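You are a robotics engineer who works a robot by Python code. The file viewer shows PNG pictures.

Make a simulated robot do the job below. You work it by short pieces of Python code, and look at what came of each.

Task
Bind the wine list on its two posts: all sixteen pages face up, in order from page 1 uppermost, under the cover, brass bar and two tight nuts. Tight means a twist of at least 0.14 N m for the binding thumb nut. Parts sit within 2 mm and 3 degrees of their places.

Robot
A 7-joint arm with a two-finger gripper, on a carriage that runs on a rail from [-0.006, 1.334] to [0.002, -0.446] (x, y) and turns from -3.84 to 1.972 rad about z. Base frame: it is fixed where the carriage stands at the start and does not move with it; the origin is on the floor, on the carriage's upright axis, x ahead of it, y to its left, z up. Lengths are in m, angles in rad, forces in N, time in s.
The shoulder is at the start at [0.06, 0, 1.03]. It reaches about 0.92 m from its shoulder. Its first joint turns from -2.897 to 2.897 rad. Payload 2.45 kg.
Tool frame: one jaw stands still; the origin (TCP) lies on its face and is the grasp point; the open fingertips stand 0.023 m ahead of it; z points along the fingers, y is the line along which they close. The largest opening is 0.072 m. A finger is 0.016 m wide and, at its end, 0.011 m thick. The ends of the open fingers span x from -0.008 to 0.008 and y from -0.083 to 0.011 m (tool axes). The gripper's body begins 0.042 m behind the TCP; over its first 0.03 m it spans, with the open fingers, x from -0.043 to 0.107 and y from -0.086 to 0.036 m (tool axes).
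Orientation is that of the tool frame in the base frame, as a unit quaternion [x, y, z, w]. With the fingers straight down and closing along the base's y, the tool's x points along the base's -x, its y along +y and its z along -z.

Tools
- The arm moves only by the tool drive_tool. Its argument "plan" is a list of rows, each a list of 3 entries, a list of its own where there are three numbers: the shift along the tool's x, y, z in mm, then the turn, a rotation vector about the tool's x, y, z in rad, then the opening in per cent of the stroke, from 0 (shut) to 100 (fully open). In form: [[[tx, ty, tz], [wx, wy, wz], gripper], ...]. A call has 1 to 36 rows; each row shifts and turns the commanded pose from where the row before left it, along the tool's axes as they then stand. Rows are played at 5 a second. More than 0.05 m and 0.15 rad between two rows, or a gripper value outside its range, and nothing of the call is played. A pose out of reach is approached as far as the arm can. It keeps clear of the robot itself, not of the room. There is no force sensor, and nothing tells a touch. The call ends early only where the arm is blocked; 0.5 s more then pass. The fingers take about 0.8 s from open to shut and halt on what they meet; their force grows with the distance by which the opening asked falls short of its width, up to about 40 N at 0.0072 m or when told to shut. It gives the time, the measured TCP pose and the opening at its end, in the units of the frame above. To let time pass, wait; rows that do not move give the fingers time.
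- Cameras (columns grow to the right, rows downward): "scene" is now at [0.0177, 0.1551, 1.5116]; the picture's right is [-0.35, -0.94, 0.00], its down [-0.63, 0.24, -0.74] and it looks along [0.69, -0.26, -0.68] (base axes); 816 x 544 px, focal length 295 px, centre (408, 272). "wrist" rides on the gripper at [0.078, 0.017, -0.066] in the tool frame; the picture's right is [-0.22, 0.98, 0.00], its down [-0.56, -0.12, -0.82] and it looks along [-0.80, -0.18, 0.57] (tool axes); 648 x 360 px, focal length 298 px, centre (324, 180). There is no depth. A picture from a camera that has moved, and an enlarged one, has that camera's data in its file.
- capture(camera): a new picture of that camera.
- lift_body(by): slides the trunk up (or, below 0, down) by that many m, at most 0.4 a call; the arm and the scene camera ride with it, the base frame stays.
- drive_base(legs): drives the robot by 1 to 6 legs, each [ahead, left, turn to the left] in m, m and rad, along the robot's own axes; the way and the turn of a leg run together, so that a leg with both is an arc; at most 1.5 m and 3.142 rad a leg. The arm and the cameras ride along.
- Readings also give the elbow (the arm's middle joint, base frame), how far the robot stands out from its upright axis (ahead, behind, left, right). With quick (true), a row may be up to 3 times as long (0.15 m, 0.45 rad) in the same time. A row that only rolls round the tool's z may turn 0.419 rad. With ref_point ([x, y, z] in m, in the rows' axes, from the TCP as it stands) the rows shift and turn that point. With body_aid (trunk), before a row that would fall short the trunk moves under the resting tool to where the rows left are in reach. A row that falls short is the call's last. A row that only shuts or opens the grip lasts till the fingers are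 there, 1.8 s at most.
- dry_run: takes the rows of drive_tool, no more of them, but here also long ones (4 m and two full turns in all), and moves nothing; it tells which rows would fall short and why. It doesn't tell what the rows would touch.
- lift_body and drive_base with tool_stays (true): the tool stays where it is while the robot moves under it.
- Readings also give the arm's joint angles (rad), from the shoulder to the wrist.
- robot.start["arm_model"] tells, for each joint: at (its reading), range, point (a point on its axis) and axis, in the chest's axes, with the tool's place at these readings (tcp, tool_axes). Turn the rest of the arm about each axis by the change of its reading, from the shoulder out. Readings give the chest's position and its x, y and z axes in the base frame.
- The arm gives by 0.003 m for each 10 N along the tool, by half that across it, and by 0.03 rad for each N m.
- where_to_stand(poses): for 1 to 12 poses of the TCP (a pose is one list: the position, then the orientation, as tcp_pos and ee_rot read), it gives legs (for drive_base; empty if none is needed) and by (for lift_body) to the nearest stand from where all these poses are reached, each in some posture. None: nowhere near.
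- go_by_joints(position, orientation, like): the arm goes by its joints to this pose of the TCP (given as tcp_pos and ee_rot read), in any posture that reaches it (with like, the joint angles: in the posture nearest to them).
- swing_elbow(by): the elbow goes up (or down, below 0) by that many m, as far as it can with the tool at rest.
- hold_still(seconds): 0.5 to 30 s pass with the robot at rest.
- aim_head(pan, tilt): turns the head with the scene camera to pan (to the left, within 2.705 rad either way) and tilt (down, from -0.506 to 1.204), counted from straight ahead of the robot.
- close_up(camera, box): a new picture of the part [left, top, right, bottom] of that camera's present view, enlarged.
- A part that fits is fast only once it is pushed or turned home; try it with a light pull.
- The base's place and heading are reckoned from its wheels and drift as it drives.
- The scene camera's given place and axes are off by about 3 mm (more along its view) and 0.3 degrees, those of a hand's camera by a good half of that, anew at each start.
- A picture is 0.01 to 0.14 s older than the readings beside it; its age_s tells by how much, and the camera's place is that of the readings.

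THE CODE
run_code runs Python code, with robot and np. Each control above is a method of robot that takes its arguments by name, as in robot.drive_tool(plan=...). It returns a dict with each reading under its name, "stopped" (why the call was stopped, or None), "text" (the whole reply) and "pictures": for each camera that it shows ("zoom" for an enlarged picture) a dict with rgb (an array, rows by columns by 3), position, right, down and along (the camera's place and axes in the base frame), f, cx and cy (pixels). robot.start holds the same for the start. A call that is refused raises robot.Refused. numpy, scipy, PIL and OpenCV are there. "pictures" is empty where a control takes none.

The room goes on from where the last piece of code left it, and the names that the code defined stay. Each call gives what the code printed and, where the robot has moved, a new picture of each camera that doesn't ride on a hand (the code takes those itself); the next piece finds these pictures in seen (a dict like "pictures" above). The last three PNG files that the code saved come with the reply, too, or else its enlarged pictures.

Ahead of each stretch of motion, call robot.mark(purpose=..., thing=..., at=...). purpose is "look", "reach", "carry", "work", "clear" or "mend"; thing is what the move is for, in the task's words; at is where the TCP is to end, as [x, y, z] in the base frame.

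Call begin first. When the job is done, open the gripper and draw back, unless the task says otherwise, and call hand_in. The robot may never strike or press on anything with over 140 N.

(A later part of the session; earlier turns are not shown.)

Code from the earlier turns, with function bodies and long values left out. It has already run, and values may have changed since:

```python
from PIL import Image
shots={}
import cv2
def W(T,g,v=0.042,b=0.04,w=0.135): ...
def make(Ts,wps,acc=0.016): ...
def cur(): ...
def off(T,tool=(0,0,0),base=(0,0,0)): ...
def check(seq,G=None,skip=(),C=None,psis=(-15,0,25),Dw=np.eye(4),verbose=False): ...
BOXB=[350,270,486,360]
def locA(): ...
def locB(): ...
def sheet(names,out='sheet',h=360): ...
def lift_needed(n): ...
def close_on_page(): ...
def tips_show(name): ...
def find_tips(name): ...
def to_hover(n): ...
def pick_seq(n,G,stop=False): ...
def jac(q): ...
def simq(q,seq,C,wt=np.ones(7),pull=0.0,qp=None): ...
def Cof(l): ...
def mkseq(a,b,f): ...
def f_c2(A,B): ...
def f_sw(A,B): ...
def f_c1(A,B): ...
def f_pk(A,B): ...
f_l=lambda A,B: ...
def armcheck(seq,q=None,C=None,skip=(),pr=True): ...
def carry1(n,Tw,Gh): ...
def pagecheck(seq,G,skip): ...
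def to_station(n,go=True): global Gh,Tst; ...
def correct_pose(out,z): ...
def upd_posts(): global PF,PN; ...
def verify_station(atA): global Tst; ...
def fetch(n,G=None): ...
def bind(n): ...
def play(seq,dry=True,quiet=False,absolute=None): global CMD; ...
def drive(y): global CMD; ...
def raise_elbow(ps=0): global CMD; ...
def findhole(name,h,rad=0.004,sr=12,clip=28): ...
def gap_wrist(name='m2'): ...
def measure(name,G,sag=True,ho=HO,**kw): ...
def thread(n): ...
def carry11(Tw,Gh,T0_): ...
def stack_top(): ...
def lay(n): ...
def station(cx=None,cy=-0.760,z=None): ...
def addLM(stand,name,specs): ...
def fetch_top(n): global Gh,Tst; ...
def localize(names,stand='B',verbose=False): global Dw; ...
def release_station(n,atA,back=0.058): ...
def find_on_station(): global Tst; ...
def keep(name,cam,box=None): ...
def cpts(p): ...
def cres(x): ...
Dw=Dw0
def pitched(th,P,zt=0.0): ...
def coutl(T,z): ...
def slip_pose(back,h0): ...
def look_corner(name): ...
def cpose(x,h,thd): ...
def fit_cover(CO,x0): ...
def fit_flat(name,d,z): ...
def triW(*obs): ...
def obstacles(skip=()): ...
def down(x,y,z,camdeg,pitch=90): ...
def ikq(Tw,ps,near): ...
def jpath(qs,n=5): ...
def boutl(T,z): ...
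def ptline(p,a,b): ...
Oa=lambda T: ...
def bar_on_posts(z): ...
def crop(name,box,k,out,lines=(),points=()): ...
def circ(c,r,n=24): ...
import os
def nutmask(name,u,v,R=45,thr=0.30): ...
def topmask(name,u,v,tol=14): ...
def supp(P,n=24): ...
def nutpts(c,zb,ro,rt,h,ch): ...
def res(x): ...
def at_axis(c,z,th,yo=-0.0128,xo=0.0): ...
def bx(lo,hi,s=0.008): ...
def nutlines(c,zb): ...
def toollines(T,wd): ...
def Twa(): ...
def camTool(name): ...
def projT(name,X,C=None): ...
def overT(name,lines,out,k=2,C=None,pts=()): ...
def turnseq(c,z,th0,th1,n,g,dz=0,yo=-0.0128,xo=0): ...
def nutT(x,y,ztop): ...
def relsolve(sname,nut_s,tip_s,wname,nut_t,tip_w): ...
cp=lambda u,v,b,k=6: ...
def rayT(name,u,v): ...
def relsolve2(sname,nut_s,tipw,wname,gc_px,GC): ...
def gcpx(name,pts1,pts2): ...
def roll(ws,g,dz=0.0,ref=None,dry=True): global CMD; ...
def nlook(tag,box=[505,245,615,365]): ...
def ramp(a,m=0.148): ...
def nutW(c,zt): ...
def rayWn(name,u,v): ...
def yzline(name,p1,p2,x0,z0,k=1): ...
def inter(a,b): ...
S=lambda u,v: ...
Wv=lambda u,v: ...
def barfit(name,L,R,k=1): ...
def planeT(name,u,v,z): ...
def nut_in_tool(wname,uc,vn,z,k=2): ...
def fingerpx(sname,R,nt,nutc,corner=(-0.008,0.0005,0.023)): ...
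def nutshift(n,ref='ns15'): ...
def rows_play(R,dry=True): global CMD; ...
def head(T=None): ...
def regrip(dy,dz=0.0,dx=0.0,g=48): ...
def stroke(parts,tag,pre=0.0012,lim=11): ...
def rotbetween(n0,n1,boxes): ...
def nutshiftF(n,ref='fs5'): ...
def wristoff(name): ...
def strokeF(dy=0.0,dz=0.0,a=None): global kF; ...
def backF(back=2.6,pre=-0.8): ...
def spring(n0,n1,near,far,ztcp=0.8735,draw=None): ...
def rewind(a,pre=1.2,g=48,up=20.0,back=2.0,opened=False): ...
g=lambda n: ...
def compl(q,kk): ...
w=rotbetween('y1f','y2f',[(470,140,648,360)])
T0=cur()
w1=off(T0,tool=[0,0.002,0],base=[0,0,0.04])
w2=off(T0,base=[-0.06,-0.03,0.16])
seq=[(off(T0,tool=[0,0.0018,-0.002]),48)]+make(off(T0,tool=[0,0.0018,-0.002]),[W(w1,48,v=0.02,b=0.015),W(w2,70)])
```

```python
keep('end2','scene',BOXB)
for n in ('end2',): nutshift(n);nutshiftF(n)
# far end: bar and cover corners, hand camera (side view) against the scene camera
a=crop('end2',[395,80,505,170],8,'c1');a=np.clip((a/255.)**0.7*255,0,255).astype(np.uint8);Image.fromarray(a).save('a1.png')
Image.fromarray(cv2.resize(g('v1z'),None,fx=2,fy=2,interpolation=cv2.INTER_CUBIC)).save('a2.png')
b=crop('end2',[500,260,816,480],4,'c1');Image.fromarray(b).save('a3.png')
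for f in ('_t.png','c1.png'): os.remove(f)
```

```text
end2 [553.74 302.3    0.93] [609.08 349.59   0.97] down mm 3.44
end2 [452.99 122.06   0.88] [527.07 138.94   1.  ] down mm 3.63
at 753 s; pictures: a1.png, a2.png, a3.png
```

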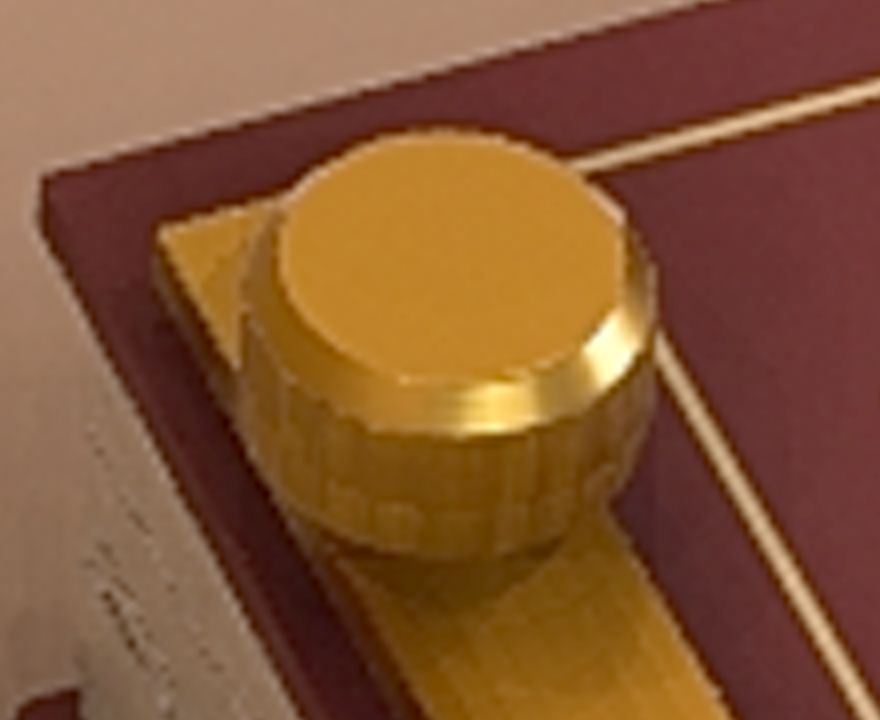

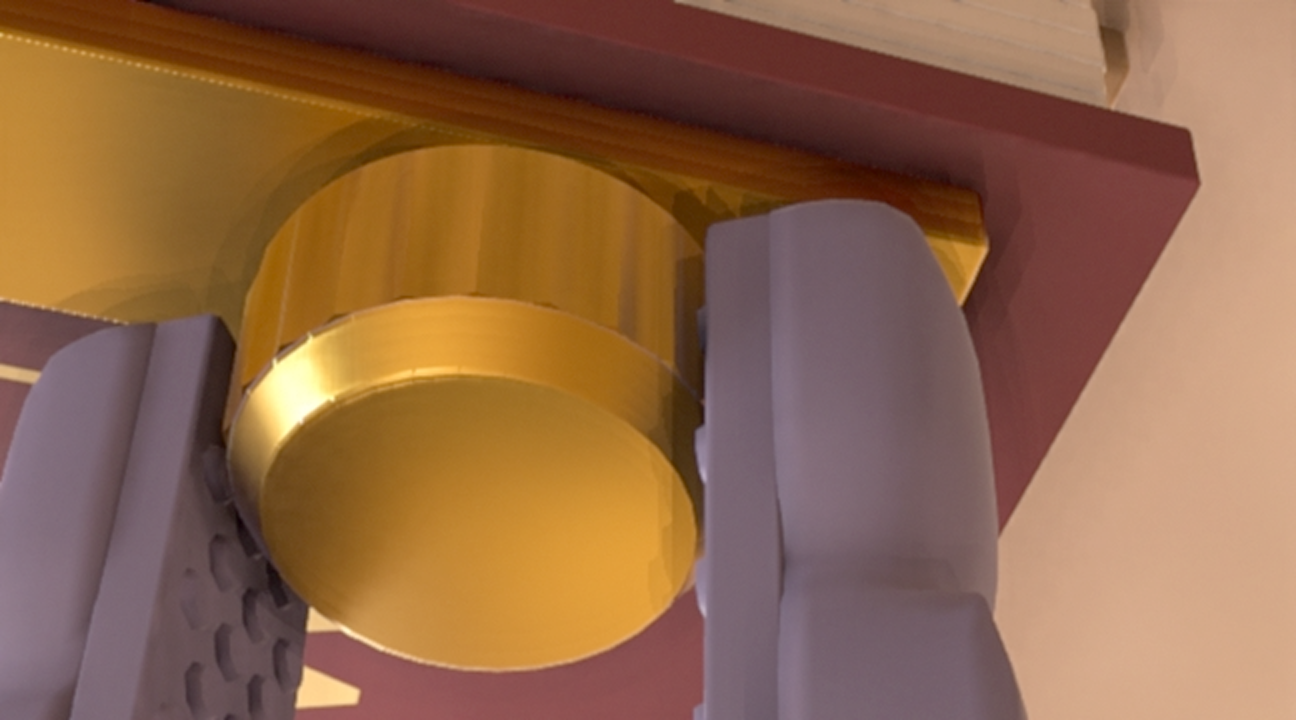

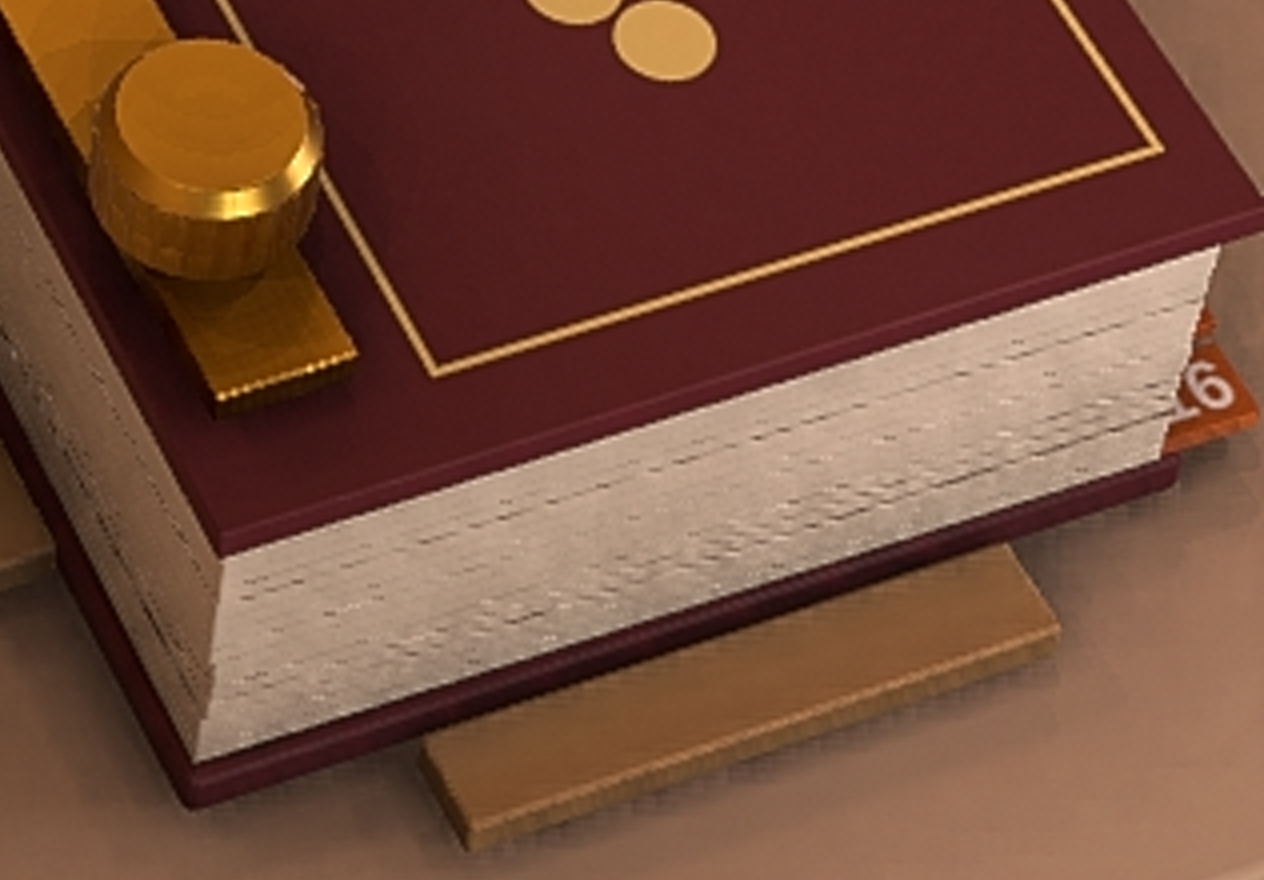

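```python
S=lambda u,v:('end2',*cp(u,v,(395,80),8));Wv=lambda u,v:('v1z',*cp(u,v,(0,0),2))
for k,a,b in (('cover top',S(42,178),Wv(1198,180)),('bar top',S(157,229),Wv(988,243)),('bar bottom',S(155,275),Wv(978,191)),('far nut top',S(452,254),Wv(480,520))): print(k,triW(a,b))
print('near nut top',triW(('end2',*cp(213,116,(500,260),4)),('kc_3',245,275)))
print('far nut, same way',triW(('end2',*cp(452,254,(395,80),8)),('x0z',243,268)))
```

```text
cover top (array([ 0.6141, -0.2518,  0.8459]), [0.1, 0.1])
bar top (array([ 0.6035, -0.2555,  0.8501]), [0.1, 0.1])
bar bottom (array([ 0.6032, -0.2554,  0.8462]), [0.1, 0.1])
far nut top (array([ 0.5798, -0.2655,  0.8667]), [0.2, 0.2])
near nut top (array([ 0.4615, -0.269 ,  0.8631]), [1.9, 1.9])
far nut, same way (array([ 0.5818, -0.2671,  0.8645]), [0.5, 0.5])
at 753 s; pictures: none, as the robot has not moved
```

Request:
hand_in()

```text
Handed in.
```

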